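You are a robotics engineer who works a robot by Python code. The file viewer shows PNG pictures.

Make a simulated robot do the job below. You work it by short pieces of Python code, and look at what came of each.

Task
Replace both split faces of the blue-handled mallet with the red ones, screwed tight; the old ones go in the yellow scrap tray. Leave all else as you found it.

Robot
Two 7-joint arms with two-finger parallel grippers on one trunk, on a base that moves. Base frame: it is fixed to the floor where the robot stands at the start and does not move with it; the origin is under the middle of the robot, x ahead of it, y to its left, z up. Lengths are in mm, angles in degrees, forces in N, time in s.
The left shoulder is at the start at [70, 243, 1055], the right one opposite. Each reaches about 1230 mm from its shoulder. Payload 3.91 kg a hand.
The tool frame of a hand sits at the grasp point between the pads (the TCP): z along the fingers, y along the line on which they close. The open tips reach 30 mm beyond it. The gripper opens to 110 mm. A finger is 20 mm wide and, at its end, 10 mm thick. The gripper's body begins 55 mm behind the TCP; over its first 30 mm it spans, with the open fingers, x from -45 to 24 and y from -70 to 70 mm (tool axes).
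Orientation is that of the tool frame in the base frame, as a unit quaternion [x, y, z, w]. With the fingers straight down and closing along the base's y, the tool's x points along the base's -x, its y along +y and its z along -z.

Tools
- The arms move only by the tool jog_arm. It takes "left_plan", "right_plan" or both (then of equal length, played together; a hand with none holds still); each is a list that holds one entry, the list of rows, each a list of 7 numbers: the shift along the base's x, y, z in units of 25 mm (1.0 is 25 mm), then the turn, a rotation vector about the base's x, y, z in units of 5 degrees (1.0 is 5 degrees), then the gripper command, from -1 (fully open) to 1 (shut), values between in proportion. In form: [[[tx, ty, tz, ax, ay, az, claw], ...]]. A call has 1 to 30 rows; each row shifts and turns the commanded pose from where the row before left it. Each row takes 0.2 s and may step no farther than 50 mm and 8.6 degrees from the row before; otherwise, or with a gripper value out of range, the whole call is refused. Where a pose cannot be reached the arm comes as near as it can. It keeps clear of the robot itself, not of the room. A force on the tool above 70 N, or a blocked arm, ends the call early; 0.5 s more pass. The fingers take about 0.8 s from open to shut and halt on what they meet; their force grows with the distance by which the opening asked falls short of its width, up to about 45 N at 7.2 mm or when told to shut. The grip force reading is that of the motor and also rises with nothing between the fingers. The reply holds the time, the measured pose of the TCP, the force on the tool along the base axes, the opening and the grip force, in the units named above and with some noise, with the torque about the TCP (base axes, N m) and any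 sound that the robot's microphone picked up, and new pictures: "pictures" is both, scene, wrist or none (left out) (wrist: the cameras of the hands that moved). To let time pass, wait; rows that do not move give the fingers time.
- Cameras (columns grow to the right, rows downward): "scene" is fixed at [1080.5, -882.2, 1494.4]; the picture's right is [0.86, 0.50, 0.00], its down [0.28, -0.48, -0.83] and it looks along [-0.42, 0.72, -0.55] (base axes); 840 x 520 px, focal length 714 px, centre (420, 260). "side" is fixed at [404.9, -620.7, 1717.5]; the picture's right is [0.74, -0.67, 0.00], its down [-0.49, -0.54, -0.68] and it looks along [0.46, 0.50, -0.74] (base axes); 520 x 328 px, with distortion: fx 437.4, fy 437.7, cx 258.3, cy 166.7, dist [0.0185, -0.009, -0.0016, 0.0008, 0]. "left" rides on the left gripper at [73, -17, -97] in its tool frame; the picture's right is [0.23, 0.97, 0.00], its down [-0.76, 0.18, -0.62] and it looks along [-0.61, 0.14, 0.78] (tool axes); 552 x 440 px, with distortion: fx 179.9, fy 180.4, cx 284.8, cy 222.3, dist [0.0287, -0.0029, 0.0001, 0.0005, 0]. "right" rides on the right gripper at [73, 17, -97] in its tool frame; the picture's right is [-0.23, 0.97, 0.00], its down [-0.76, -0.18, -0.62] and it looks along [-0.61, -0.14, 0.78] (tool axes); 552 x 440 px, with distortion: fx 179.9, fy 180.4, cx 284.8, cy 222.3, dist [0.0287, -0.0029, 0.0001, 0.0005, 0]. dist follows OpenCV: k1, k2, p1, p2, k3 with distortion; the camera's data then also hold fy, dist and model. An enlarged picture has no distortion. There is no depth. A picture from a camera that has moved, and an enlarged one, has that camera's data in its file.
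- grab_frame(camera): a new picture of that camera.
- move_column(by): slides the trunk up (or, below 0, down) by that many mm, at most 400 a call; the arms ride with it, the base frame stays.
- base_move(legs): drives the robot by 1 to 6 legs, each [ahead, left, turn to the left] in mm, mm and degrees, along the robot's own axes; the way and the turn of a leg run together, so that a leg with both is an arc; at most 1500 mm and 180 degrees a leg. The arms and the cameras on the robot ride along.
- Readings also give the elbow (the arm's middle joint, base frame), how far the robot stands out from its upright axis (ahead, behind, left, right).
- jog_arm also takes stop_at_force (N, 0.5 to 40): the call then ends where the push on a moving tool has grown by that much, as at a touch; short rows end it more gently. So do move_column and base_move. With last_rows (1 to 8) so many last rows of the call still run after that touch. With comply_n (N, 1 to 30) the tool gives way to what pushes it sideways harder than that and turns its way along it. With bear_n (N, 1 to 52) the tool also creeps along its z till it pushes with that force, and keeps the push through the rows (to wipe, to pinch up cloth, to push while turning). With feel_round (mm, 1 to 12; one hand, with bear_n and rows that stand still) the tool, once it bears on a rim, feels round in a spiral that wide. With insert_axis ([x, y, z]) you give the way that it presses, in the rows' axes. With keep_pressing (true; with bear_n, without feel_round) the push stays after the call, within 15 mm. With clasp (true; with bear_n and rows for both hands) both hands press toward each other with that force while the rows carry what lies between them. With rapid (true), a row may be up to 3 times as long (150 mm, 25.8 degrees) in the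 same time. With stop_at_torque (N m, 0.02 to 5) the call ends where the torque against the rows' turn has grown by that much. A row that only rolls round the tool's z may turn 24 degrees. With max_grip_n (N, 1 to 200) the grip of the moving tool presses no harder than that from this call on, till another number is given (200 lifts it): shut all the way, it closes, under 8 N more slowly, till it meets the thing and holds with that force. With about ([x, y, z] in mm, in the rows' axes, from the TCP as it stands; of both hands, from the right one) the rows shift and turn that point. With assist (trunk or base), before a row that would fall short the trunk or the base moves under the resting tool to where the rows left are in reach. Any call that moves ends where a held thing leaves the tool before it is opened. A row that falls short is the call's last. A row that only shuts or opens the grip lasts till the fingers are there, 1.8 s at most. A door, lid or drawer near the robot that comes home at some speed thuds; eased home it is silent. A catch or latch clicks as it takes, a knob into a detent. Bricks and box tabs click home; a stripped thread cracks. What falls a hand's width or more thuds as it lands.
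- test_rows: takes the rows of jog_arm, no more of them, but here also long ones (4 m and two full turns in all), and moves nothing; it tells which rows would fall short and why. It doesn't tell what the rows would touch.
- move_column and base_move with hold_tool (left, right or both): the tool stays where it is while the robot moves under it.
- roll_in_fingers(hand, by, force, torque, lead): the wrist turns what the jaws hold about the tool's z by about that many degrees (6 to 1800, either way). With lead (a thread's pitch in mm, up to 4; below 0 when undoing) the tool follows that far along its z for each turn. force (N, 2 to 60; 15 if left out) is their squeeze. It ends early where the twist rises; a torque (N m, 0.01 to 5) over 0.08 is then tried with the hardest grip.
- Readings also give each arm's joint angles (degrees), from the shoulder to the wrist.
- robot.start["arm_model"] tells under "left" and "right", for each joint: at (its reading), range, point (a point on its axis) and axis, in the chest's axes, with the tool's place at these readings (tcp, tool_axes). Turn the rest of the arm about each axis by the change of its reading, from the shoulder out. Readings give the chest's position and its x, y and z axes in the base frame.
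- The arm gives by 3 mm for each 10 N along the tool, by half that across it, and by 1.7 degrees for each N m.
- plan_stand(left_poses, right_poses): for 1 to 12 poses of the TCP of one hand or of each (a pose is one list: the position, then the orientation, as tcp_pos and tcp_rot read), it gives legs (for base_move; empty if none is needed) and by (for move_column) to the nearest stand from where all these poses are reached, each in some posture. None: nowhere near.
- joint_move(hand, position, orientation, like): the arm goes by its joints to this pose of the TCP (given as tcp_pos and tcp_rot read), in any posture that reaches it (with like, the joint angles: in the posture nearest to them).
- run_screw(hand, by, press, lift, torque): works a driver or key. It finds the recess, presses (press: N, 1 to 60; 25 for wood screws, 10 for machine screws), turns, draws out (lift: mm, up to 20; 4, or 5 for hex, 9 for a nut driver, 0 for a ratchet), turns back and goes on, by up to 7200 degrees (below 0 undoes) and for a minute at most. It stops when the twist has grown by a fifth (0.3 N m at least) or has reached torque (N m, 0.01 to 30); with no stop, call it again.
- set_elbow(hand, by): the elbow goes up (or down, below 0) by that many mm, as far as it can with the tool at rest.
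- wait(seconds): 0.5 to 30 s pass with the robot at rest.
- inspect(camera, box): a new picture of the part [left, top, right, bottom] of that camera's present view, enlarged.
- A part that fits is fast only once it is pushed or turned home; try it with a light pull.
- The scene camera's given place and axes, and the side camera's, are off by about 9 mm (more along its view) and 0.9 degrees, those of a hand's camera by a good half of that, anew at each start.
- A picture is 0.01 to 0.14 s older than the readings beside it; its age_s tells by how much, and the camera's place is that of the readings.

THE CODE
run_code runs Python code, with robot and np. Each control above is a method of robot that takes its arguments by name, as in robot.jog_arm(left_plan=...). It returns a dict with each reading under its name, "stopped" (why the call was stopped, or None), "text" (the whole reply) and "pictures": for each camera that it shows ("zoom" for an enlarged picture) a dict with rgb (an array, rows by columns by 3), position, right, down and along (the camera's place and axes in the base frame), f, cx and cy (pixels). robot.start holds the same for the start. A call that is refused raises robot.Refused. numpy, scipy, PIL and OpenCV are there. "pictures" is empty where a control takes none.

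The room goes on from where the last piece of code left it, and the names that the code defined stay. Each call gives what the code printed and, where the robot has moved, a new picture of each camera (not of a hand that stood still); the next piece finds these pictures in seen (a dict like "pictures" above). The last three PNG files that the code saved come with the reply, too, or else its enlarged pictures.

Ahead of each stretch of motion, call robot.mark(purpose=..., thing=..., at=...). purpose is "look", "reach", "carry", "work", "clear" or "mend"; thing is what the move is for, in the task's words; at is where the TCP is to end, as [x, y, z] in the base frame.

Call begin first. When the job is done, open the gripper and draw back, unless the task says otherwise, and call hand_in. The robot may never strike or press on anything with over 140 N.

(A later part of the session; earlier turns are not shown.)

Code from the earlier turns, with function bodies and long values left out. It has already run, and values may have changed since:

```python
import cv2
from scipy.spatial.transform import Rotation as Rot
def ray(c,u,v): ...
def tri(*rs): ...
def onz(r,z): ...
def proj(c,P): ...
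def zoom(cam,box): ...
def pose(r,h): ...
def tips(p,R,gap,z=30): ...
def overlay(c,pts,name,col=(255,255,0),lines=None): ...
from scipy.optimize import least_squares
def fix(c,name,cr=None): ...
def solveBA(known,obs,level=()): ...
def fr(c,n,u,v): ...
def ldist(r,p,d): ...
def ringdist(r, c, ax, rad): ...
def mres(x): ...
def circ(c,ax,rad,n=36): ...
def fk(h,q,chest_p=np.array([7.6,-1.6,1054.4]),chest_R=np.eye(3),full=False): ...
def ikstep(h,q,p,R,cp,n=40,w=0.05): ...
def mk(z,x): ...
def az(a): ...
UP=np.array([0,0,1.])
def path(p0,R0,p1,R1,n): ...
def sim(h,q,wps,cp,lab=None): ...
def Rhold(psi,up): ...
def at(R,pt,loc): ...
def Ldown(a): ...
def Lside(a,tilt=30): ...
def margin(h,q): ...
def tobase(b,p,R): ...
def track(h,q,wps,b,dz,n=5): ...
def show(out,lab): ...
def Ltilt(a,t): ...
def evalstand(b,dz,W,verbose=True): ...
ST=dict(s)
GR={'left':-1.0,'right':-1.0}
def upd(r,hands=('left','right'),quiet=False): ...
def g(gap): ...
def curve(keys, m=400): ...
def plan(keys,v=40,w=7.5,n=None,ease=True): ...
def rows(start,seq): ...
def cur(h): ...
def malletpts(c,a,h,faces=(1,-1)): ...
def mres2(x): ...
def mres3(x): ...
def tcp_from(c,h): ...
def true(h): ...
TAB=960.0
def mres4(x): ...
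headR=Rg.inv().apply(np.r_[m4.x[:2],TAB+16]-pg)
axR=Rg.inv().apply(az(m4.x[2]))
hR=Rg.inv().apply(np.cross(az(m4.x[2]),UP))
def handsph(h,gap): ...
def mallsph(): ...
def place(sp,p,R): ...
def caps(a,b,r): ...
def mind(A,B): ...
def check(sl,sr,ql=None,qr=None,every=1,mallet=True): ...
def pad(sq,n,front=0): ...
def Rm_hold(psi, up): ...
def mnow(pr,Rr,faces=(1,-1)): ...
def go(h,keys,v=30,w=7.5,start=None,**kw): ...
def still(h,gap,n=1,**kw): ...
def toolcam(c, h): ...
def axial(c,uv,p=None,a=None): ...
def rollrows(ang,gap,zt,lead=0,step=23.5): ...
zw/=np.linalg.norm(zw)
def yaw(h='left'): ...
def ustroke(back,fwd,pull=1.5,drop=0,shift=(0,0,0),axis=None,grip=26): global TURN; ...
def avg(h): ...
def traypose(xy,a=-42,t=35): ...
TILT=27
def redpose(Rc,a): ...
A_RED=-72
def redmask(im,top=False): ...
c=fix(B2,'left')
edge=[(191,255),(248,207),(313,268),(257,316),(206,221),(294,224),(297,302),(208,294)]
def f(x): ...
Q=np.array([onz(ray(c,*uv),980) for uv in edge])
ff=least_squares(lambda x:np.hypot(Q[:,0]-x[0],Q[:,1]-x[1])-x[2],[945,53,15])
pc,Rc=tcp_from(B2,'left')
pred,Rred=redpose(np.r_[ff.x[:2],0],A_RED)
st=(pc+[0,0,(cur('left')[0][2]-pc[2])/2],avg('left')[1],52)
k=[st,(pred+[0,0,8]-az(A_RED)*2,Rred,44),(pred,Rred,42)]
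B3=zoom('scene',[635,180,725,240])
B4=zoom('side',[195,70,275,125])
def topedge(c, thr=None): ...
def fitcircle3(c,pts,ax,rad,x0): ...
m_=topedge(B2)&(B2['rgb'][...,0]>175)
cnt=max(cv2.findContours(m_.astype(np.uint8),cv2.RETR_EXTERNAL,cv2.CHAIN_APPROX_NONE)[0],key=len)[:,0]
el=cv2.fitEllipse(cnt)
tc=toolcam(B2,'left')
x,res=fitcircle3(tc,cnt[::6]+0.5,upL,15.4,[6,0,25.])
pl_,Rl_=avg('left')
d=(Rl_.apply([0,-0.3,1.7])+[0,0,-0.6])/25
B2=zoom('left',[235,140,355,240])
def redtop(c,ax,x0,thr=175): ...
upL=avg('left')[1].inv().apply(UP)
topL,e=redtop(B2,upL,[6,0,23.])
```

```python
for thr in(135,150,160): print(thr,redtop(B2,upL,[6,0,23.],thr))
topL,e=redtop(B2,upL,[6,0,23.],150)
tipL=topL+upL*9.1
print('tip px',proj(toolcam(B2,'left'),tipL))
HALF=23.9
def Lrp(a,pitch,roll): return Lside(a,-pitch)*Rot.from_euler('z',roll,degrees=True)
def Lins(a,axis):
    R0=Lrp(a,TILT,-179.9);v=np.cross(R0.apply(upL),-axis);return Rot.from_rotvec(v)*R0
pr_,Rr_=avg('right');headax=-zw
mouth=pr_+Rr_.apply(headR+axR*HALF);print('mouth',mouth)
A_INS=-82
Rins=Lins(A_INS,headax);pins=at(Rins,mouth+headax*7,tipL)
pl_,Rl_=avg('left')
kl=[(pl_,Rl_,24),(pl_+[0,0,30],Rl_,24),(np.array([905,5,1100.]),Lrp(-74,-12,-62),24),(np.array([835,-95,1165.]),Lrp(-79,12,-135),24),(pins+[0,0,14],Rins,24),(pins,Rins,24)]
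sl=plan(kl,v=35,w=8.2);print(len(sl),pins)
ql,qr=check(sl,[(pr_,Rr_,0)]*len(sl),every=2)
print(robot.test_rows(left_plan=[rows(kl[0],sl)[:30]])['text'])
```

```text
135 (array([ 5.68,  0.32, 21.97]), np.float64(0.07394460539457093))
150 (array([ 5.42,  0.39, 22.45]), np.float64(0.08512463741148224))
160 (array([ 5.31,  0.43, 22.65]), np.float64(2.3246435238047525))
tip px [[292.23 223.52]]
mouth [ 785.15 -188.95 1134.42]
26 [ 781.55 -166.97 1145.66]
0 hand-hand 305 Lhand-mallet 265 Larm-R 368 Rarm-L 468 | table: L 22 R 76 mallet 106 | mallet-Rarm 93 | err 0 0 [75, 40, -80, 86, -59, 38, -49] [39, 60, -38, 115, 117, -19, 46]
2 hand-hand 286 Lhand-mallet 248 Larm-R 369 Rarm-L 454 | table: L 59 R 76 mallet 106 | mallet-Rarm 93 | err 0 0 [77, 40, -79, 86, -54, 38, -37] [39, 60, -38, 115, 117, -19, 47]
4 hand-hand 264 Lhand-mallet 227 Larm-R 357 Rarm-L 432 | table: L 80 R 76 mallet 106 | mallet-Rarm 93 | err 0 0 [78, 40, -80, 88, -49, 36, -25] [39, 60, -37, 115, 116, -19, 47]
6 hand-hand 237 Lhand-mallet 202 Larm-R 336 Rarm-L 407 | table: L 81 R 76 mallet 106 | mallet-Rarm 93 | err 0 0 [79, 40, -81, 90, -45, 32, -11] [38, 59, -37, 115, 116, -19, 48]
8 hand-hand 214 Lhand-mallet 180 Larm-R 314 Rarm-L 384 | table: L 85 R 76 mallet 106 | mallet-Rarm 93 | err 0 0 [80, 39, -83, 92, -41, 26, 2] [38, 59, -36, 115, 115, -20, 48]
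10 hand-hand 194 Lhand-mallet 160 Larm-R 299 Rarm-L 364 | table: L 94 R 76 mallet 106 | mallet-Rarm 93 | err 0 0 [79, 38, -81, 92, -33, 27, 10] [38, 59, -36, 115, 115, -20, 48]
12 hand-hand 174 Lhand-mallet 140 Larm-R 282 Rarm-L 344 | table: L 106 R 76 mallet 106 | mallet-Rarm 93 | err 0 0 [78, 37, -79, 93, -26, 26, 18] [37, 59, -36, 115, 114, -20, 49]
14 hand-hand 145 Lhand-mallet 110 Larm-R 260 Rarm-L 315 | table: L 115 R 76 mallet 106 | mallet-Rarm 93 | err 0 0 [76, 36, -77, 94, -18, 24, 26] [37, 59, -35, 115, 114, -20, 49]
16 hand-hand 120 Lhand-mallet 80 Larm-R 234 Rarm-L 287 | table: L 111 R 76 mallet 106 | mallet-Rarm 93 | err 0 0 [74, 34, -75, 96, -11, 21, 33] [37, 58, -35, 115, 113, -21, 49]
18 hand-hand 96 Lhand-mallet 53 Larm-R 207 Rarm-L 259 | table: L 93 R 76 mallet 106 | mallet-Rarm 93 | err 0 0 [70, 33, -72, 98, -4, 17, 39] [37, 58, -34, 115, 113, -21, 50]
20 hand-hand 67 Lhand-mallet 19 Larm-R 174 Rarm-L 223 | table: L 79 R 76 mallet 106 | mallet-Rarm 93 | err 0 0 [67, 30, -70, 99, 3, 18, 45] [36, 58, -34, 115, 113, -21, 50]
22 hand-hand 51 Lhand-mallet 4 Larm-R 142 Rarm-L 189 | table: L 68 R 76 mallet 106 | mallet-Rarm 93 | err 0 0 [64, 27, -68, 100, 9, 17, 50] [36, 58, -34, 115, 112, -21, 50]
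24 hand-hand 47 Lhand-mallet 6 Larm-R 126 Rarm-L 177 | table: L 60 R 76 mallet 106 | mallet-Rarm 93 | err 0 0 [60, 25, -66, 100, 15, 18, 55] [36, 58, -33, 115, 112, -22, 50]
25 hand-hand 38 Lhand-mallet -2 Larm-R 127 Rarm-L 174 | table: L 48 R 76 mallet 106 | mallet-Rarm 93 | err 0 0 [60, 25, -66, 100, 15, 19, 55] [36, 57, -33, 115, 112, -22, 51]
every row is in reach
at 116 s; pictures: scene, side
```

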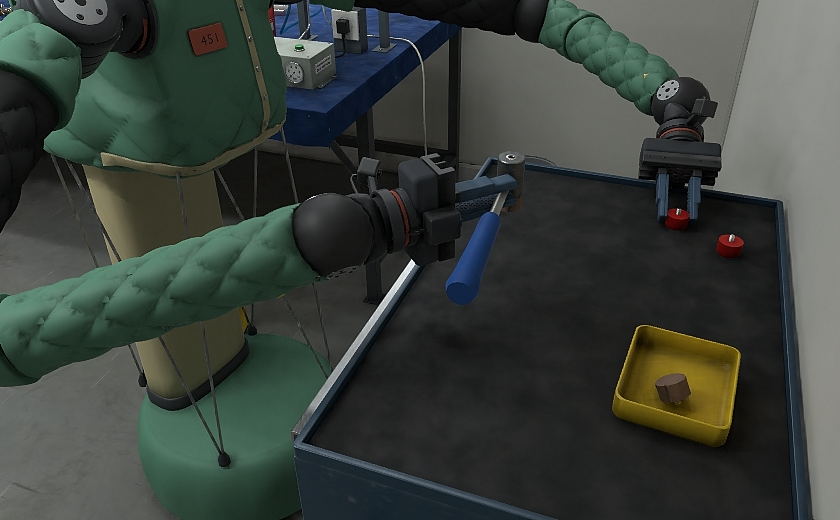

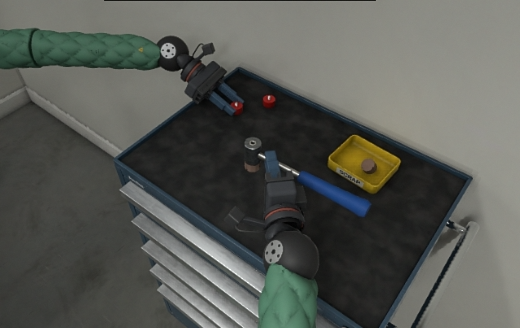

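```python
FACES=[-1]
def mallsph():
    o=[(*(headR+axR*t),16) for t in(-9,0,9)]+[(*(headR+axR*t*f),16.5) for f in FACES for t in(20,31)]
    o+=[(*(headR+hR*t),6) for t in np.arange(20,105,8)]+[(*(headR+hR*t),14) for t in np.arange(112,232,12)]
    return np.array(o)
CO=np.array([625,105.]);CU=az(9.6)[:2];CV=np.array([CU[1],-CU[0]])
def cabdist(Sp):
    u=(Sp[:,:2]-CO)@CU;v=(Sp[:,:2]-CO)@CV
    du=np.maximum(np.maximum(-40-u,u-455),0);dv=np.maximum(np.maximum(-12-v,v-675),0);dz=np.maximum(Sp[:,2]-969,0)
    return (np.sqrt(du**2+dv**2+dz**2)-Sp[:,3]).min()
def check(sl,sr,ql=None,qr=None,every=1):
    ql=np.array(ST['left_joint angles'] if ql is None else ql,float);qr=np.array(ST['right_joint angles'] if qr is None else qr,float)
    cp=np.array(ST['chest position'])+[10,-2,-10]
    for i,(a,b) in enumerate(zip(sl,sr)):
        ql,el,_,pl=ikstep('left',ql,a[0],a[1],cp,n=12,w=0.01);qr,er,_,pr=ikstep('right',qr,b[0],b[1],cp,n=12,w=0.003)
        HL=place(handsph('left',a[2]),*a[:2]);HR=place(handsph('right',b[2]),*b[:2]);M=place(mallsph(),*b[:2])
        FL=caps(pl[3],pl[5],50);FR=caps(pr[3],pr[5],50)
        if i%every==0 or i==len(sl)-1:
            print(i,'h-h %.0f Lh-mal %.0f Larm-R %.0f | table L %.0f R %.0f mal %.0f Larm %.0f Rarm %.0f | mal-Rarm %.0f err %.0f %.0f'%(mind(HL,HR),mind(HL,M),mind(FL,np.vstack([HR,M,FR])),(HL[:,2]-HL[:,3]).min()-TAB,(HR[:,2]-HR[:,3]).min()-TAB,(M[:,2]-M[:,3]).min()-TAB,cabdist(FL),cabdist(FR),mind(M,FR),el,er),ql.round(0).astype(int).tolist(),qr.round(0).astype(int).tolist(),pl[3].round(0))
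    return ql,qr
topL=np.array([5.55,0.35,22.2]);tipL=topL+upL*9.1
up40=np.array([0,0,40.])
pins=at(Rins,mouth+up40+headax*8,tipL)
kl=[(pl_,Rl_,24),(pl_+[0,0,32],Rl_,24),(np.array([908,10,1110.]),Lrp(-74,-12,-62),24),(np.array([835,-90,1195.]),Lrp(-79,12,-135),24),(pins+[0,4,16],Rins,24),(pins,Rins,24)]
sl=plan(kl,v=35,w=8.2);print(len(sl),pins)
kr=[(pr_,Rr_,0),(pr_+up40,Rr_,0)];sr=pad(plan(kr,n=12),len(sl))
ql,qr=check(sl,sr,every=3)
print(robot.test_rows(left_plan=[rows(kl[0],sl)],right_plan=[rows(kr[0],sr)])['text'])
```

```text
26 [ 781.6  -167.15 1186.89]
0 h-h 306 Lh-mal 265 Larm-R 369 | table L 22 R 78 mal 105 Larm 89 Rarm 85 | mal-Rarm 93 err 0 0 [75, 40, -80, 86, -59, 38, -49] [40, 60, -39, 115, 118, -18, 46] [ 508.  562. 1095.]
3 h-h 279 Lh-mal 241 Larm-R 367 | table L 75 R 90 mal 116 Larm 127 Rarm 95 | mal-Rarm 93 err 0 0 [78, 40, -80, 87, -52, 38, -31] [41, 61, -39, 116, 117, -18, 48] [ 512.  563. 1116.]
6 h-h 243 Lh-mal 207 Larm-R 341 | table L 88 R 101 mal 128 Larm 131 Rarm 105 | mal-Rarm 93 err 0 0 [79, 40, -81, 89, -45, 32, -12] [43, 61, -40, 116, 116, -18, 50] [ 517.  560. 1126.]
9 h-h 210 Lh-mal 177 Larm-R 313 | table L 100 R 112 mal 139 Larm 136 Rarm 115 | mal-Rarm 93 err 0 0 [81, 39, -82, 92, -36, 27, 6] [44, 61, -40, 116, 116, -18, 52] [ 522.  555. 1135.]
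12 h-h 179 Lh-mal 146 Larm-R 288 | table L 124 R 116 mal 143 Larm 144 Rarm 119 | mal-Rarm 93 err 0 0 [80, 37, -80, 93, -25, 27, 19] [45, 62, -41, 116, 115, -19, 52] [ 529.  542. 1127.]
15 h-h 135 Lh-mal 100 Larm-R 254 | table L 142 R 116 mal 143 Larm 142 Rarm 119 | mal-Rarm 93 err 0 0 [77, 36, -77, 96, -14, 23, 31] [44, 62, -41, 116, 115, -19, 52] [ 535.  529. 1110.]
18 h-h 97 Lh-mal 61 Larm-R 212 | table L 123 R 116 mal 143 Larm 123 Rarm 119 | mal-Rarm 93 err 0 0 [73, 33, -73, 99, -3, 17, 41] [44, 61, -40, 116, 115, -19, 52] [ 538.  509. 1074.]
21 h-h 64 Lh-mal 28 Larm-R 169 | table L 110 R 116 mal 143 Larm 95 Rarm 119 | mal-Rarm 93 err 0 0 [69, 30, -69, 101, 7, 17, 50] [44, 61, -40, 116, 115, -19, 53] [ 543.  479. 1036.]
24 h-h 49 Lh-mal 23 Larm-R 129 | table L 101 R 116 mal 143 Larm 58 Rarm 119 | mal-Rarm 93 err 0 0 [64, 25, -66, 101, 16, 16, 57] [44, 61, -40, 116, 115, -19, 53] [544. 439. 990.]
25 h-h 38 Lh-mal 12 Larm-R 127 | table L 89 R 116 mal 143 Larm 47 Rarm 119 | mal-Rarm 93 err 0 0 [63, 25, -66, 101, 16, 17, 56] [44, 61, -40, 116, 115, -19, 53] [541. 437. 983.]
every row is in reach
at 116 s; pictures: scene, side
```

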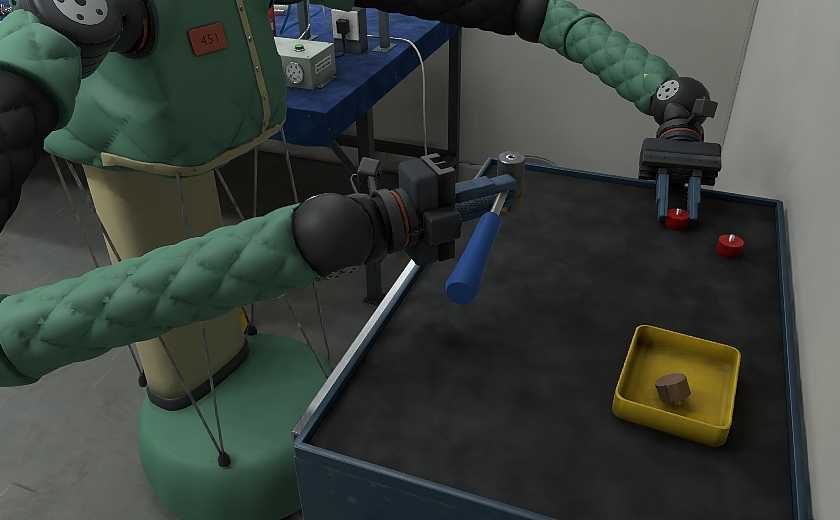

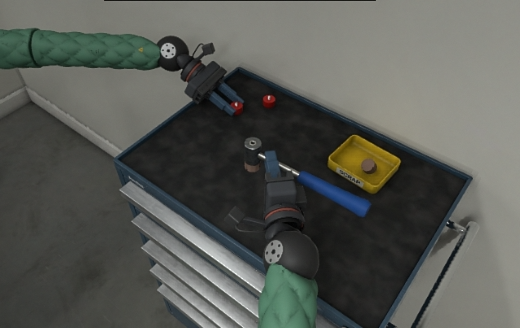

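```python
robot.mark(purpose='carry',thing='first red face, stud down to the hole of the mallet',at=pins.tolist())
r=upd(robot.jog_arm(left_plan=[rows(kl[0],sl)],right_plan=[rows(kr[0],sr)]))
B1=zoom('right',[270,105,370,185]);B2=zoom('left',[235,120,355,240]);B3=zoom('scene',[475,85,555,160])
```

```text
t 121.1 stopped: None
  left [ 781.5 -165.6 1185.5] z [0.125, -0.892, 0.434] x [0.068, -0.428, -0.901] F [0.5, -0.2, 0.2] M [-0.01, -0.04, -0.01] gap 29.5 gf 35.5
      q [63.3, 25.1, -65.9, 100.4, 17.4, 17.8, 54.5] elbow [530.7, 440.9, 991.9]
  right [ 785.1 -244.5 1149.3] z [0.566, 0.824, 0.018] x [-0.824, 0.566, 0.01] F [-0.3, 0.0, -4.8] M [0.23, 0.11, -0.04] gap 10.2 gf 44.9
      q [45.2, 61.2, -40.6, 115.8, 115.1, -18.8, 51.9] elbow [288.0, -704.3, 1029.5]
  extra {"left joints allow a turn about the tool's z of": [290.0, -150.0], "right joints allow a turn about the tool's z of": [160.0, -230.0]}
at 121 s; pictures: scene, right, left, side, 132_zoom.png, 133_zoom.png, 134_zoom.png
```

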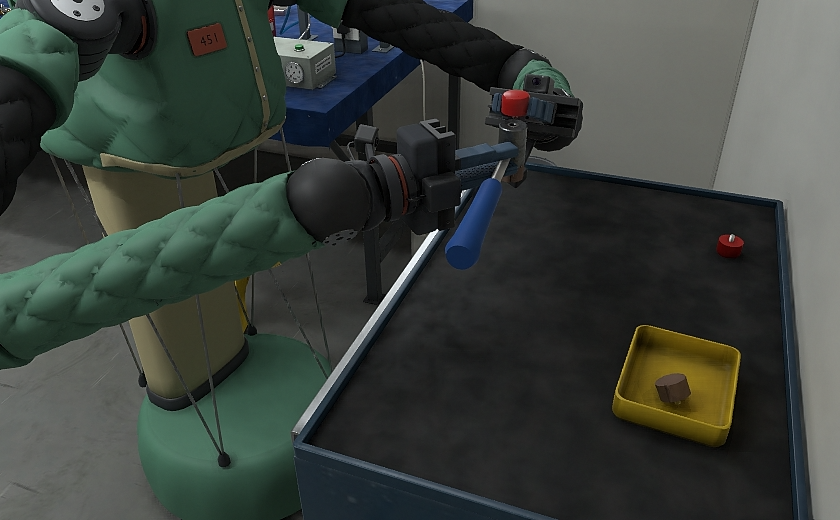

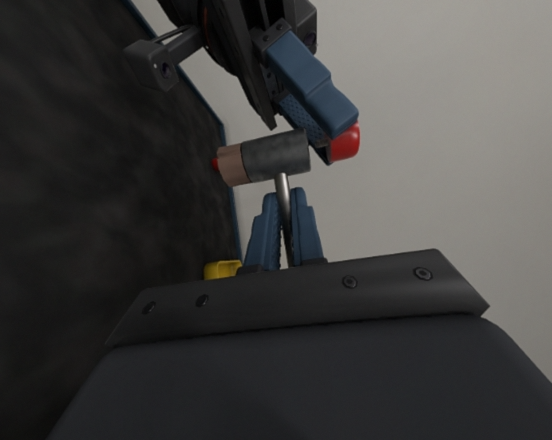

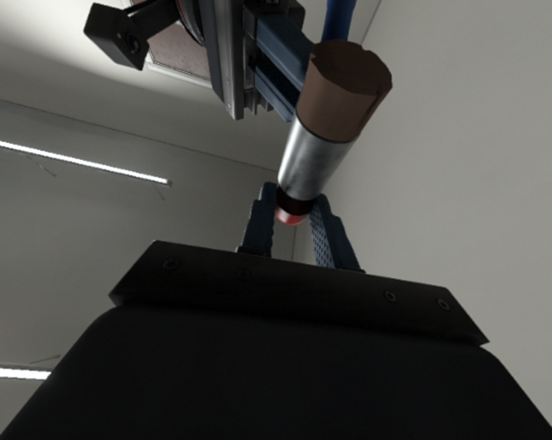

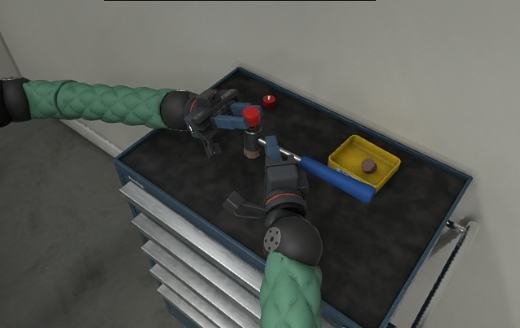

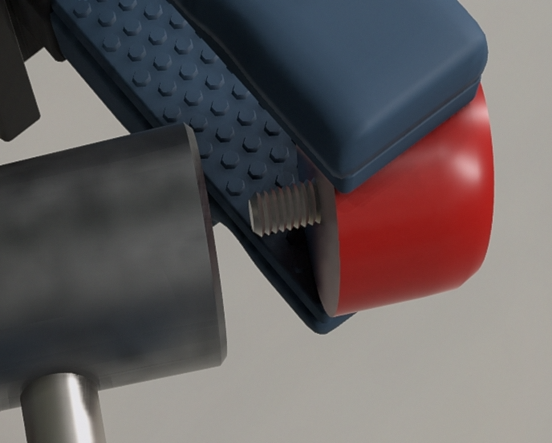

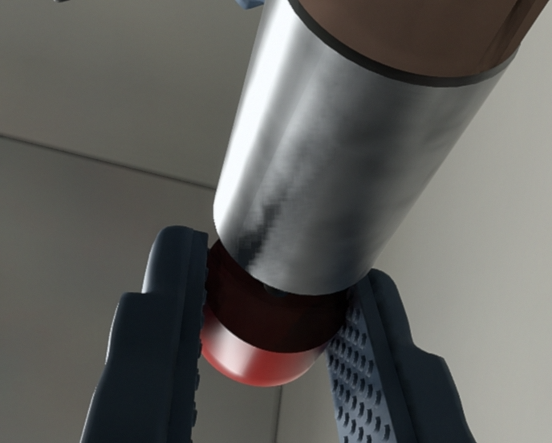

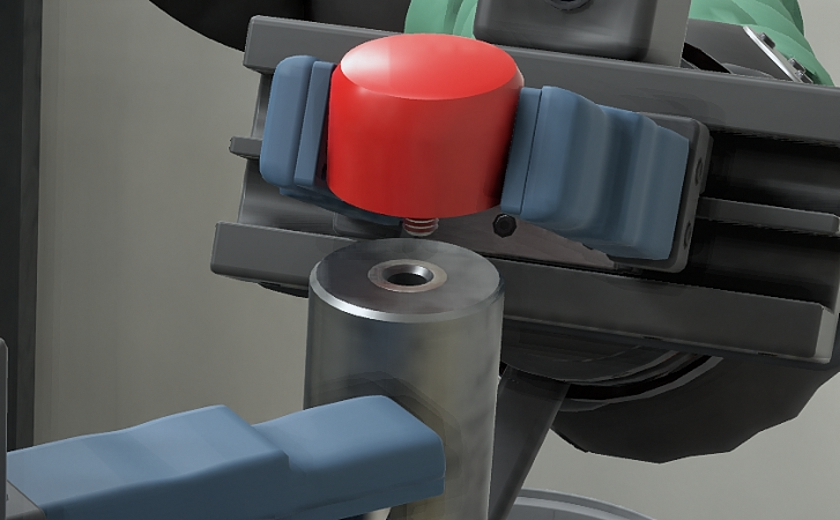

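```python
B4=zoom('side',[230,100,275,165])
def midray(c,n,a,b):
    o,d1=fr(c,n,*a);_,d2=fr(c,n,*b);d=d1+d2;return o,d/np.linalg.norm(d)
hole,e1=tri(fr(B3,'scene',407.5,275),midray(B1,'right',(190,129),(227,357)))
tip,e2=tri(fr(B3,'scene',420,231),fr(B1,'right',253,216))
print(hole,e1,tip,e2,'tip-hole',tip-hole)
def axis_from(planes):
    # each: two rays along the outline's two sides -> plane through the axis
    N=[]
    for (c,n,a0,a1,b0,b1) in planes:
        o,_=fr(c,n,*a0)
        na=np.cross(fr(c,n,*a0)[1],fr(c,n,*a1)[1]);nb=np.cross(fr(c,n,*b0)[1],fr(c,n,*b1)[1])
        nn=na/np.linalg.norm(na)+nb/np.linalg.norm(nb);N.append(nn/np.linalg.norm(nn))
    v=np.linalg.svd(np.array(N))[2][-1];return v*np.sign(v[2])
print('head axis',axis_from([(B1,'right',(0,164),(184,123),(100,388),(221,366)),(B3,'scene',(309,285),(304,405),(503,295),(490,515))]))
pl_,Rl_=avg('left');pr_,Rr_=avg('right')
print('stud axis by hand',-Rl_.apply(upL),'head axis by hand',Rr_.apply(axR))
print('by hands',pl_+Rl_.apply(tipL)-(pr_+Rr_.apply(headR+axR*HALF)))
# head's line in the left camera's tool frame
tc=toolcam(B2,'left');sil=[ray(tc,263,10),ray(tc,215,195),ray(tc,505,68),ray(tc,375,263)]
e1_=np.array([0,1.,0]);e2_=np.cross(upL,e1_)
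ff=least_squares(lambda x:[ldist(r_,tipL+e1_*x[0]+e2_*x[1],(upL+e1_*x[2]+e2_*x[3])/np.linalg.norm(upL+e1_*x[2]+e2_*x[3]))-15.4 for r_ in sil],[0,0,0,0]);print(ff.x,'offset of head from tip',Rl_.apply(e1_*ff.x[0]+e2_*ff.x[1]),'axis',-Rl_.apply(upL+e1_*ff.x[2]+e2_*ff.x[3]))
```

```text
[ 784.39 -190.81 1174.87] [0.4, 0.4] [ 784.63 -187.44 1181.42] [0.4, 0.4] tip-hole [0.24 3.36 6.55]
head axis [ 0.   -0.04  1.  ]
stud axis by hand [-0.01 -0.02  1.  ] head axis by hand [-0.   -0.01  1.  ]
by hands [-0.65  2.47  7.09]
[-1.37  0.6  -0.    0.02] offset of head from tip [-1.27 -0.79 -0.02] axis [-0.01  0.    1.  ]
at 121 s; pictures: 136_zoom.png
```

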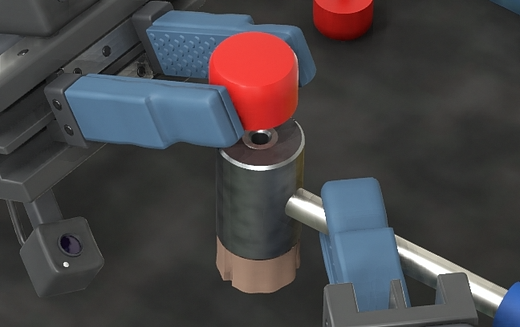

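```python
def nudge(h,d,n=1,**kw):
    return upd(robot.jog_arm(**{h+'_plan':[[[*[float(v)/25/n for v in d],0,0,0,GR[h]]]*n]},**kw),[h])
nudge('left',(-0.5,-3.4,-3.8),2)
B1=zoom('right',[285,115,345,170]);B3=zoom('scene',[475,85,555,160]);B2=zoom('left',[235,120,355,240])
```

```text
t 121.7 stopped: None
  left [ 783.1 -170.7 1181.2] z [0.124, -0.892, 0.435] x [0.07, -0.43, -0.9] F [0.0, 0.0, -0.8] M [0.01, 0.01, -0.01] gap 29.5 gf 35.4
      q [63.0, 24.6, -66.0, 100.0, 17.2, 17.9, 54.2] elbow [531.0, 435.6, 991.4]
  extra {"left joints allow a turn about the tool's z of": [290.0, -150.0]}
at 122 s; pictures: scene, left, side, 140_zoom.png, 141_zoom.png, 142_zoom.png
```

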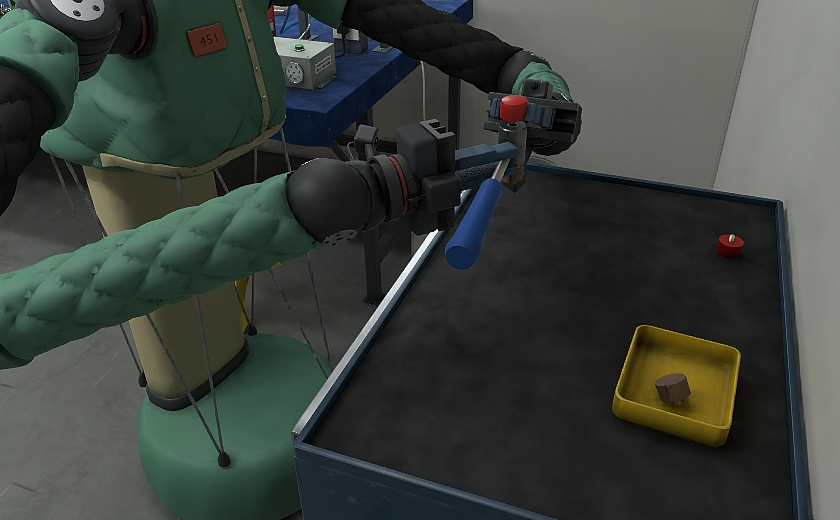

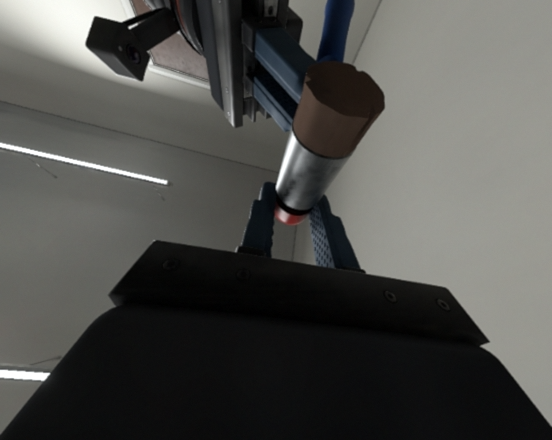

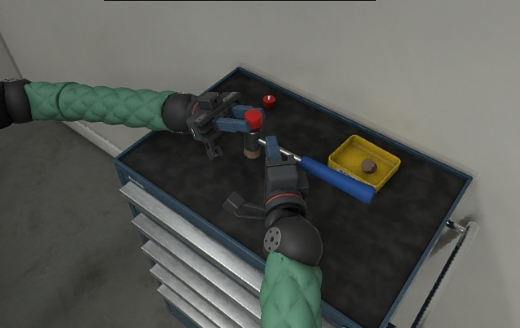

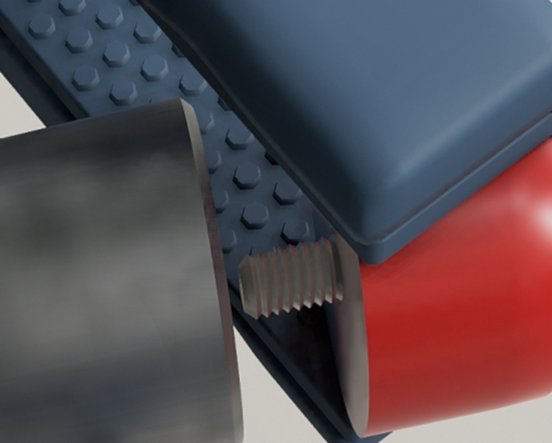

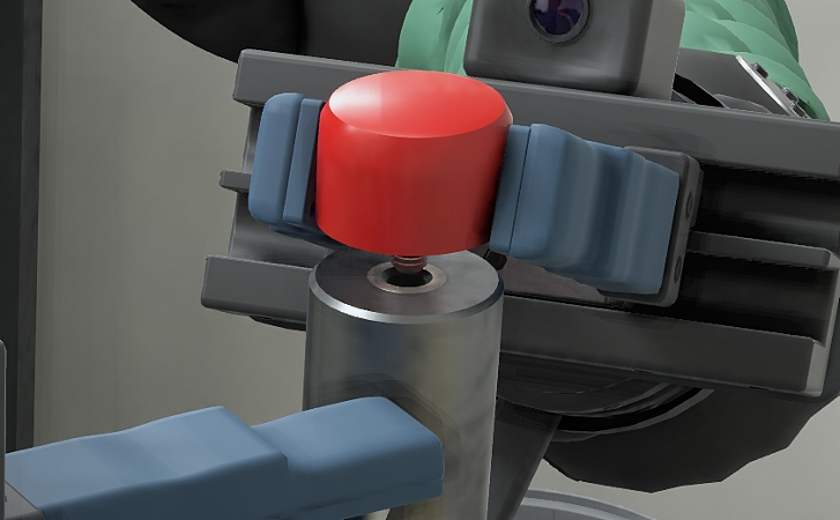

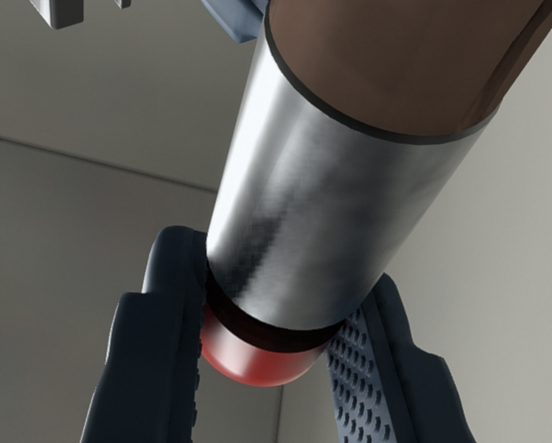

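```python
tip2,e2=tri(fr(B3,'scene',408.5,268),fr(B1,'right',241,285))
hole2,e1=tri(fr(B3,'scene',406.5,277.5),(fr(B1,'right',0,0)[0],(lambda d:d/np.linalg.norm(d))(hole-fr(B1,'right',0,0)[0])))
off=tip2-hole2;print(off,e1,e2,proj(fix(B1,'right'),hole))
if np.hypot(*off[:2])<1.2:
    d=-headax*8-np.r_[off[:2],0]*0.6
    r=nudge('left',d,5,stop_at_force=3);print(r['right_contact_force'])
    B1=zoom('right',[270,105,370,185]);B3=zoom('scene',[475,85,555,160])
```

```text
[ 0.59 -0.86  2.2 ] [0.4, 0.4] [0.5, 0.5] [[214.34 279.51]]
t 123.5 stopped: stopped in row 5 (left hand): the force on the tool changed by as much as was asked; the commanded pose now lies on the row's line, as far along as the tool got
  left [ 780.4 -171.2 1176.1] z [0.124, -0.892, 0.434] x [0.072, -0.428, -0.901] F [0.8, 1.5, 1.1] M [-0.02, -0.05, 0.04] gap 29.5 gf 35.5
      q [62.5, 24.6, -65.9, 100.0, 17.1, 18.1, 53.8] elbow [524.0, 436.8, 988.4]
  extra {"left joints allow a turn about the tool's z of": [290.0, -150.0], 'stopped in row 5 (left hand)': "the force on the tool changed by as much as was asked; the commanded pose now lies on the row's line, as far along as the tool got"}
[-0.9, -0.8, -6.5]
at 123 s; pictures: scene, left, side, 145_zoom.png, 146_zoom.png
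```

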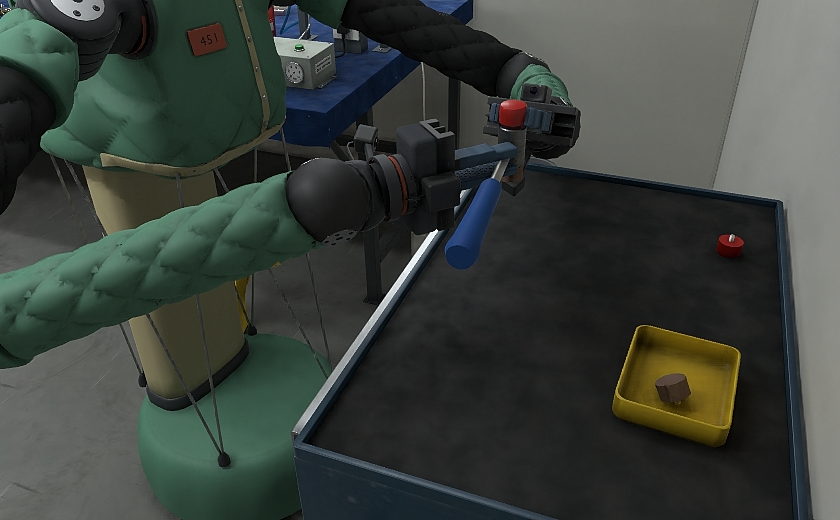

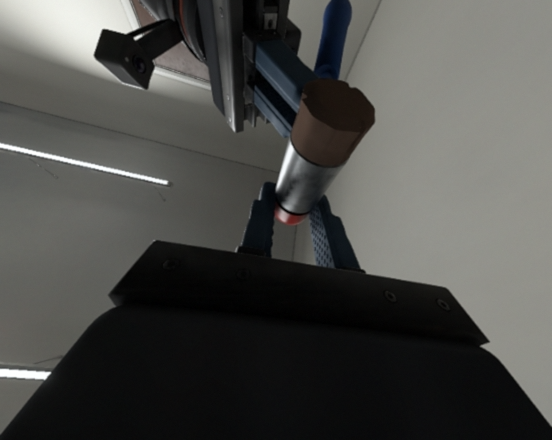

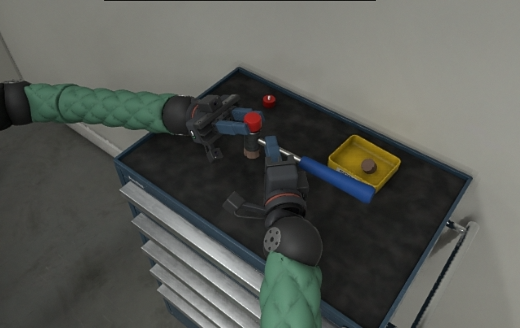

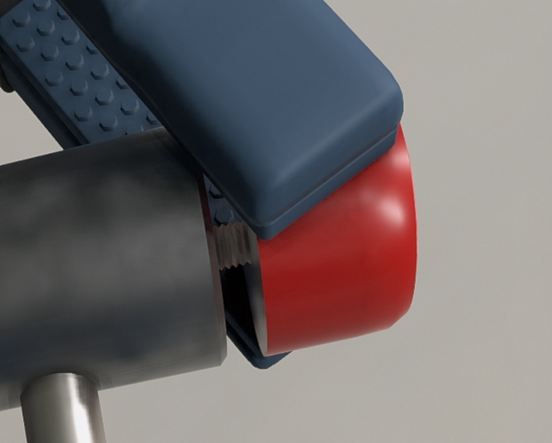

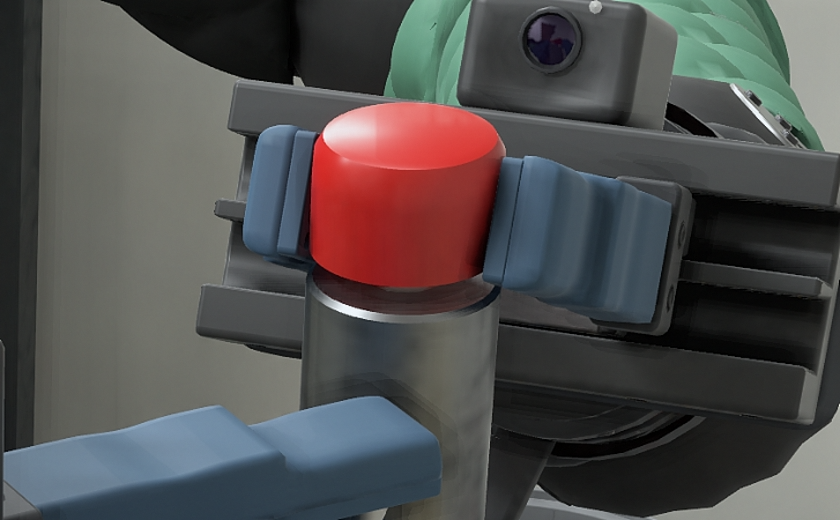

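```python
robot.mark(purpose='clear',thing='first red face, set in the hole',at=list(ST['left_tcp_pos']))
r=upd(robot.jog_arm(left_plan=[[[0,0,0,0,0,0,g(33)],[0,0,0,0,0,0,g(46)]]]));GR['left']=g(46)
B1=zoom('right',[270,105,370,185]);B3=zoom('scene',[475,85,555,160]);B4=zoom('side',[230,100,275,165])
```

```text
t 124.2 stopped: None
  left [ 780.9 -171.5 1176.2] z [0.125, -0.893, 0.433] x [0.071, -0.427, -0.902] F [0.0, 0.1, -0.6] M [0.01, -0.04, -0.02] gap 45.5 gf 0.1
      q [62.6, 24.6, -66.0, 100.0, 17.1, 18.1, 53.9] elbow [524.0, 436.8, 988.4]
  right [ 783.6 -245.6 1149. ] z [0.566, 0.824, 0.015] x [-0.824, 0.566, 0.009] F [-0.1, -0.4, -4.8] M [0.25, 0.11, 0.02] gap 10.2 gf 45.2
      q [45.0, 61.2, -40.4, 115.8, 115.1, -18.8, 51.7] elbow [286.9, -703.6, 1029.1]
  extra {'left_mean force': [0.23, 0.63, 0.63], 'right_mean force': [-0.01, -0.47, -5.28], "left joints allow a turn about the tool's z of": [290.0, -150.0]}
at 124 s; pictures: scene, left, side, 149_zoom.png, 150_zoom.png, 151_zoom.png
```

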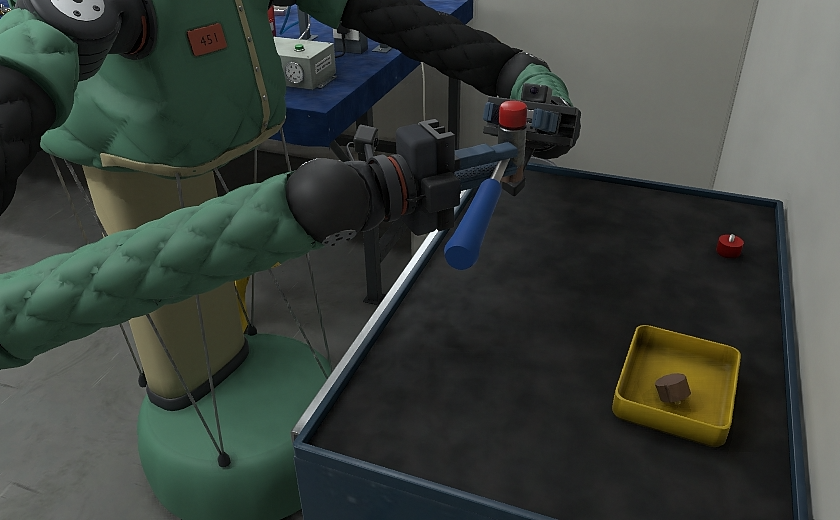

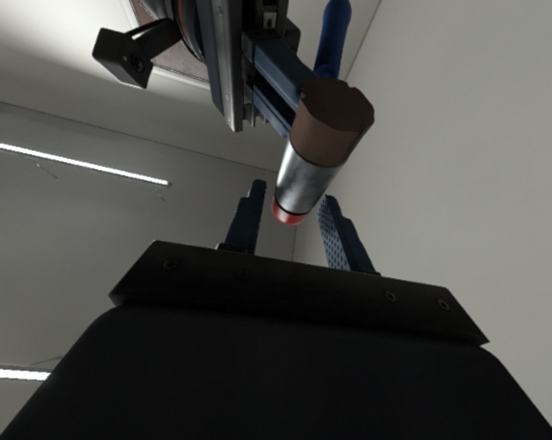

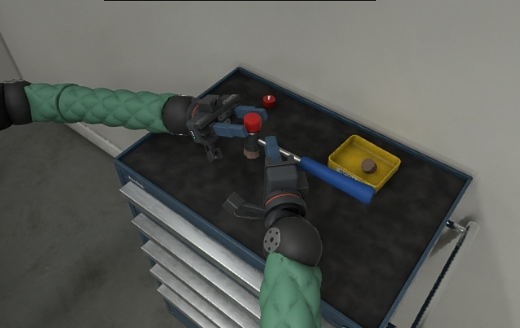

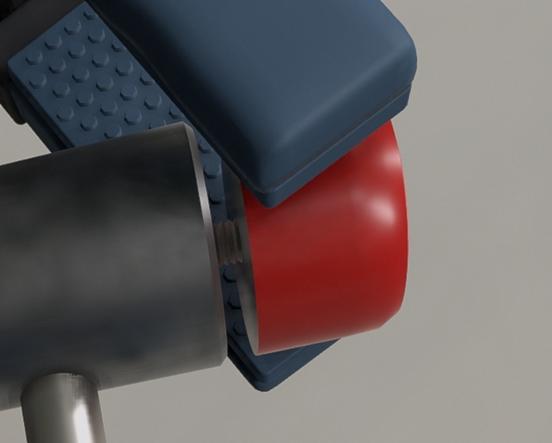

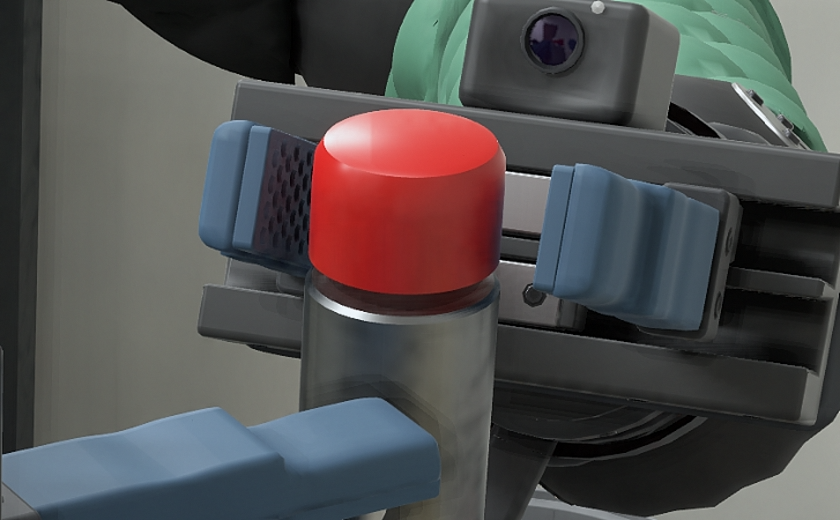

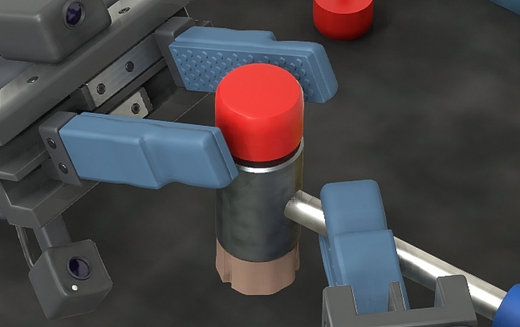

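```python
pl_,Rl_=avg('left');pr_,Rr_=avg('right')
m1=pl_+Rl_.apply(tipL)+headax*3.4;m2=pr_+Rr_.apply(headR+axR*HALF);print(m1,m2)
mouth=(m1+m2)/2
def Ltop(a,axis): 
    R0=Ldown(a);return Rot.from_rotvec(np.cross(UP,axis))*R0
fc=mouth+headax*14.5
def pivotkeys(a0,aend,R0,p0):
    ks=[(p0,R0,46)]
    for pitch,da,lift,zz in((0,-3,7,30),(-30,-10,12,32),(-62,-22,14,32)):
        R=Lrp(a0+da,pitch,-179.9);ks.append((at(R,fc+[0,0,lift],[0,0,zz]),R,62))
    R=Ltop(aend,headax);ks.append((mouth+headax*47,R,56));ks.append((mouth+headax*36.5,R,44))
    return ks
kl=pivotkeys(A_INS,62,Rl_,pl_)
sl=plan(kl,v=25,w=7.5);print(len(sl))
FACES=[-1,1]
ql,qr=check(sl,[(pr_,Rr_,0)]*len(sl),every=2)
print(robot.test_rows(left_plan=[rows(kl[0],sl)])['text'])
```

```text
[ 784.4  -192.9  1174.98] [ 784.22 -190.79 1174.57]
19
0 h-h 37 Lh-mal 7 Larm-R 132 | table L 86 R 116 mal 143 Larm 61 Rarm 119 | mal-Rarm 93 err 0 0 [66, 26, -70, 101, 17, 16, 57] [44, 62, -40, 116, 116, -19, 52] [ 548.  450. 1011.]
2 h-h 45 Lh-mal 13 Larm-R 149 | table L 117 R 116 mal 143 Larm 143 Rarm 119 | mal-Rarm 93 err 0 0 [83, 31, -86, 102, 18, 14, 68] [44, 62, -40, 116, 115, -19, 52] [ 566.  484. 1149.]
4 h-h 49 Lh-mal 16 Larm-R 155 | table L 154 R 116 mal 143 Larm 204 Rarm 119 | mal-Rarm 93 err 0 0 [102, 29, -104, 101, 17, 17, 79] [44, 62, -40, 116, 115, -19, 52] [ 562.  475. 1296.]
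6 h-h 52 Lh-mal 18 Larm-R 160 | table L 193 R 116 mal 143 Larm 258 Rarm 119 | mal-Rarm 93 err 0 0 [117, 24, -119, 98, 15, 24, 90] [44, 62, -40, 116, 115, -19, 52] [ 541.  429. 1419.]
8 h-h 54 Lh-mal 20 Larm-R 167 | table L 233 R 116 mal 143 Larm 307 Rarm 119 | mal-Rarm 93 err 0 0 [127, 16, -129, 94, 11, 34, 98] [44, 61, -40, 116, 115, -19, 52] [ 514.  367. 1503.]
10 h-h 55 Lh-mal 22 Larm-R 172 | table L 240 R 116 mal 143 Larm 348 Rarm 119 | mal-Rarm 93 err 0 0 [133, 9, -135, 89, 5, 43, 103] [44, 61, -40, 116, 115, -19, 52] [ 490.  301. 1551.]
12 h-h 53 Lh-mal 23 Larm-R 174 | table L 242 R 116 mal 143 Larm 378 Rarm 119 | mal-Rarm 93 err 0 0 [137, 2, -138, 84, -1, 53, 106] [44, 61, -40, 116, 115, -19, 52] [ 472.  237. 1576.]
14 h-h 46 Lh-mal 20 Larm-R 172 | table L 239 R 116 mal 143 Larm 394 Rarm 119 | mal-Rarm 93 err 0 0 [139, -4, -141, 81, -8, 59, 107] [44, 61, -40, 116, 115, -19, 53] [ 456.  182. 1588.]
16 h-h 37 Lh-mal 16 Larm-R 167 | table L 234 R 116 mal 143 Larm 396 Rarm 119 | mal-Rarm 93 err 0 0 [140, -9, -142, 79, -15, 64, 106] [44, 61, -40, 116, 115, -19, 53] [ 440.  132. 1591.]
18 h-h 24 Lh-mal 5 Larm-R 153 | table L 221 R 116 mal 143 Larm 382 Rarm 119 | mal-Rarm 93 err 0 0 [140, -11, -142, 79, -19, 65, 107] [44, 61, -40, 116, 115, -19, 53] [ 441.  118. 1587.]
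every row is in reach
at 124 s; pictures: scene, side
```

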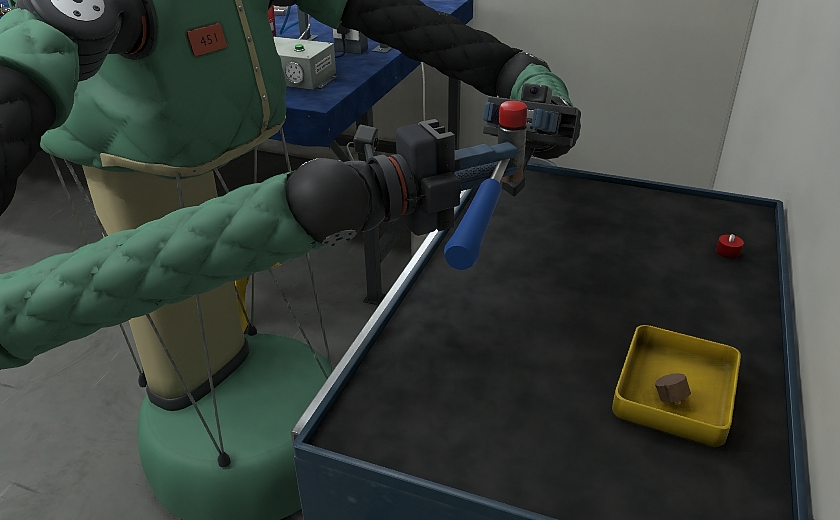

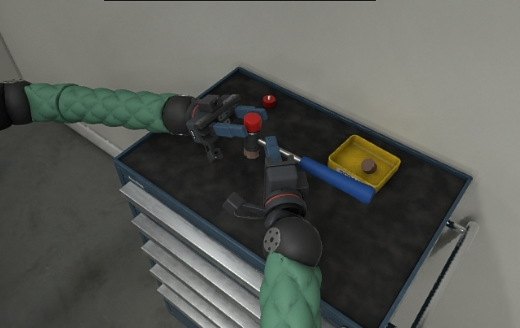

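```python
def pivotkeys(a0,aend,R0,p0):
    ks=[(p0,R0,46)]
    for pitch,da,lift,zz in((20,-2,5,48),(0,-14,8,56),(-30,-26,8,56),(-62,-32,6,56)):
        R=Lrp(a0+da,pitch,-179.9);ks.append((at(R,fc+[0,0,lift],[0,0,zz]),R,60))
    R=Ltop(aend,headax);ks.append((mouth+headax*63,R,56));ks.append((mouth+headax*38,R,48))
    return ks
kl=pivotkeys(A_INS,62,Rl_,pl_)
sl=plan(kl,v=14,w=7);print(len(sl))
ql,qr=check(sl,[(pr_,Rr_,0)]*len(sl),every=3)
tr=robot.test_rows(left_plan=[rows(kl[0],sl)])['text'];print(tr)
if tr.startswith('every'):
    robot.mark(purpose='reach',thing='first red face, from above',at=kl[-1][0].tolist())
    r=upd(robot.jog_arm(left_plan=[rows(kl[0],sl)]));GR['left']=g(48)
    B1=zoom('right',[270,105,370,185]);B3=zoom('scene',[475,85,555,160]);B2=zoom('left',[235,140,355,250])
```

```text
22
0 h-h 40 Lh-mal 8 Larm-R 135 | table L 80 R 116 mal 143 Larm 48 Rarm 119 | mal-Rarm 93 err 0 0 [64, 26, -68, 101, 18, 17, 56] [44, 62, -40, 116, 116, -19, 52] [541. 447. 993.]
3 h-h 60 Lh-mal 23 Larm-R 173 | table L 111 R 116 mal 143 Larm 136 Rarm 119 | mal-Rarm 93 err 0 0 [84, 32, -87, 100, 16, 24, 71] [44, 62, -40, 116, 115, -19, 52] [ 560.  495. 1150.]
6 h-h 65 Lh-mal 27 Larm-R 181 | table L 163 R 116 mal 143 Larm 216 Rarm 119 | mal-Rarm 93 err 0 0 [103, 29, -105, 94, 8, 37, 86] [44, 62, -40, 116, 115, -19, 52] [ 564.  469. 1305.]
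9 h-h 67 Lh-mal 30 Larm-R 186 | table L 223 R 116 mal 143 Larm 294 Rarm 119 | mal-Rarm 93 err 0 0 [116, 21, -116, 87, 0, 49, 97] [44, 61, -40, 116, 115, -19, 52] [ 553.  407. 1411.]
12 h-h 69 Lh-mal 33 Larm-R 191 | table L 252 R 116 mal 143 Larm 362 Rarm 119 | mal-Rarm 93 err 0 0 [125, 13, -124, 83, -9, 57, 104] [44, 61, -40, 116, 115, -19, 52] [ 529.  335. 1491.]
15 h-h 62 Lh-mal 31 Larm-R 189 | table L 254 R 116 mal 143 Larm 402 Rarm 119 | mal-Rarm 93 err 0 0 [132, 4, -129, 79, -18, 64, 108] [44, 61, -40, 116, 115, -19, 53] [ 501.  253. 1544.]
18 h-h 49 Lh-mal 24 Larm-R 181 | table L 248 R 116 mal 143 Larm 410 Rarm 119 | mal-Rarm 93 err 0 0 [137, -5, -134, 78, -27, 69, 112] [44, 61, -40, 116, 115, -19, 53] [ 467.  168. 1574.]
21 h-h 25 Lh-mal 7 Larm-R 155 | table L 222 R 116 mal 143 Larm 384 Rarm 119 | mal-Rarm 93 err 0 0 [135, -6, -134, 79, -31, 68, 114] [44, 61, -40, 116, 115, -19, 53] [ 475.  163. 1565.]
every row is in reach
t 129.6 stopped: None
  left [ 785.2 -191.4 1212.5] z [0.002, 0.02, -1.0] x [0.467, 0.884, 0.019] F [-0.3, 0.1, -0.2] M [0.02, 0.01, 0.02] gap 47.6 gf 0.0
      q [132.9, -2.2, -129.0, 79.5, -37.4, 69.8, 118.1] elbow [481.7, 193.2, 1557.6]
  right [ 783.7 -245.8 1148.8] z [0.566, 0.824, 0.015] x [-0.824, 0.566, 0.009] F [0.4, -0.2, -5.4] M [0.25, 0.1, 0.02] gap 10.2 gf 45.2
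      q [45.4, 61.2, -40.9, 115.8, 114.7, -18.7, 52.2] elbow [289.3, -705.0, 1029.1]
  extra {"left joints allow a turn about the tool's z of": [300.0, -70.0]}
at 130 s; pictures: scene, left, side, 159_zoom.png, 160_zoom.png, 161_zoom.png
```

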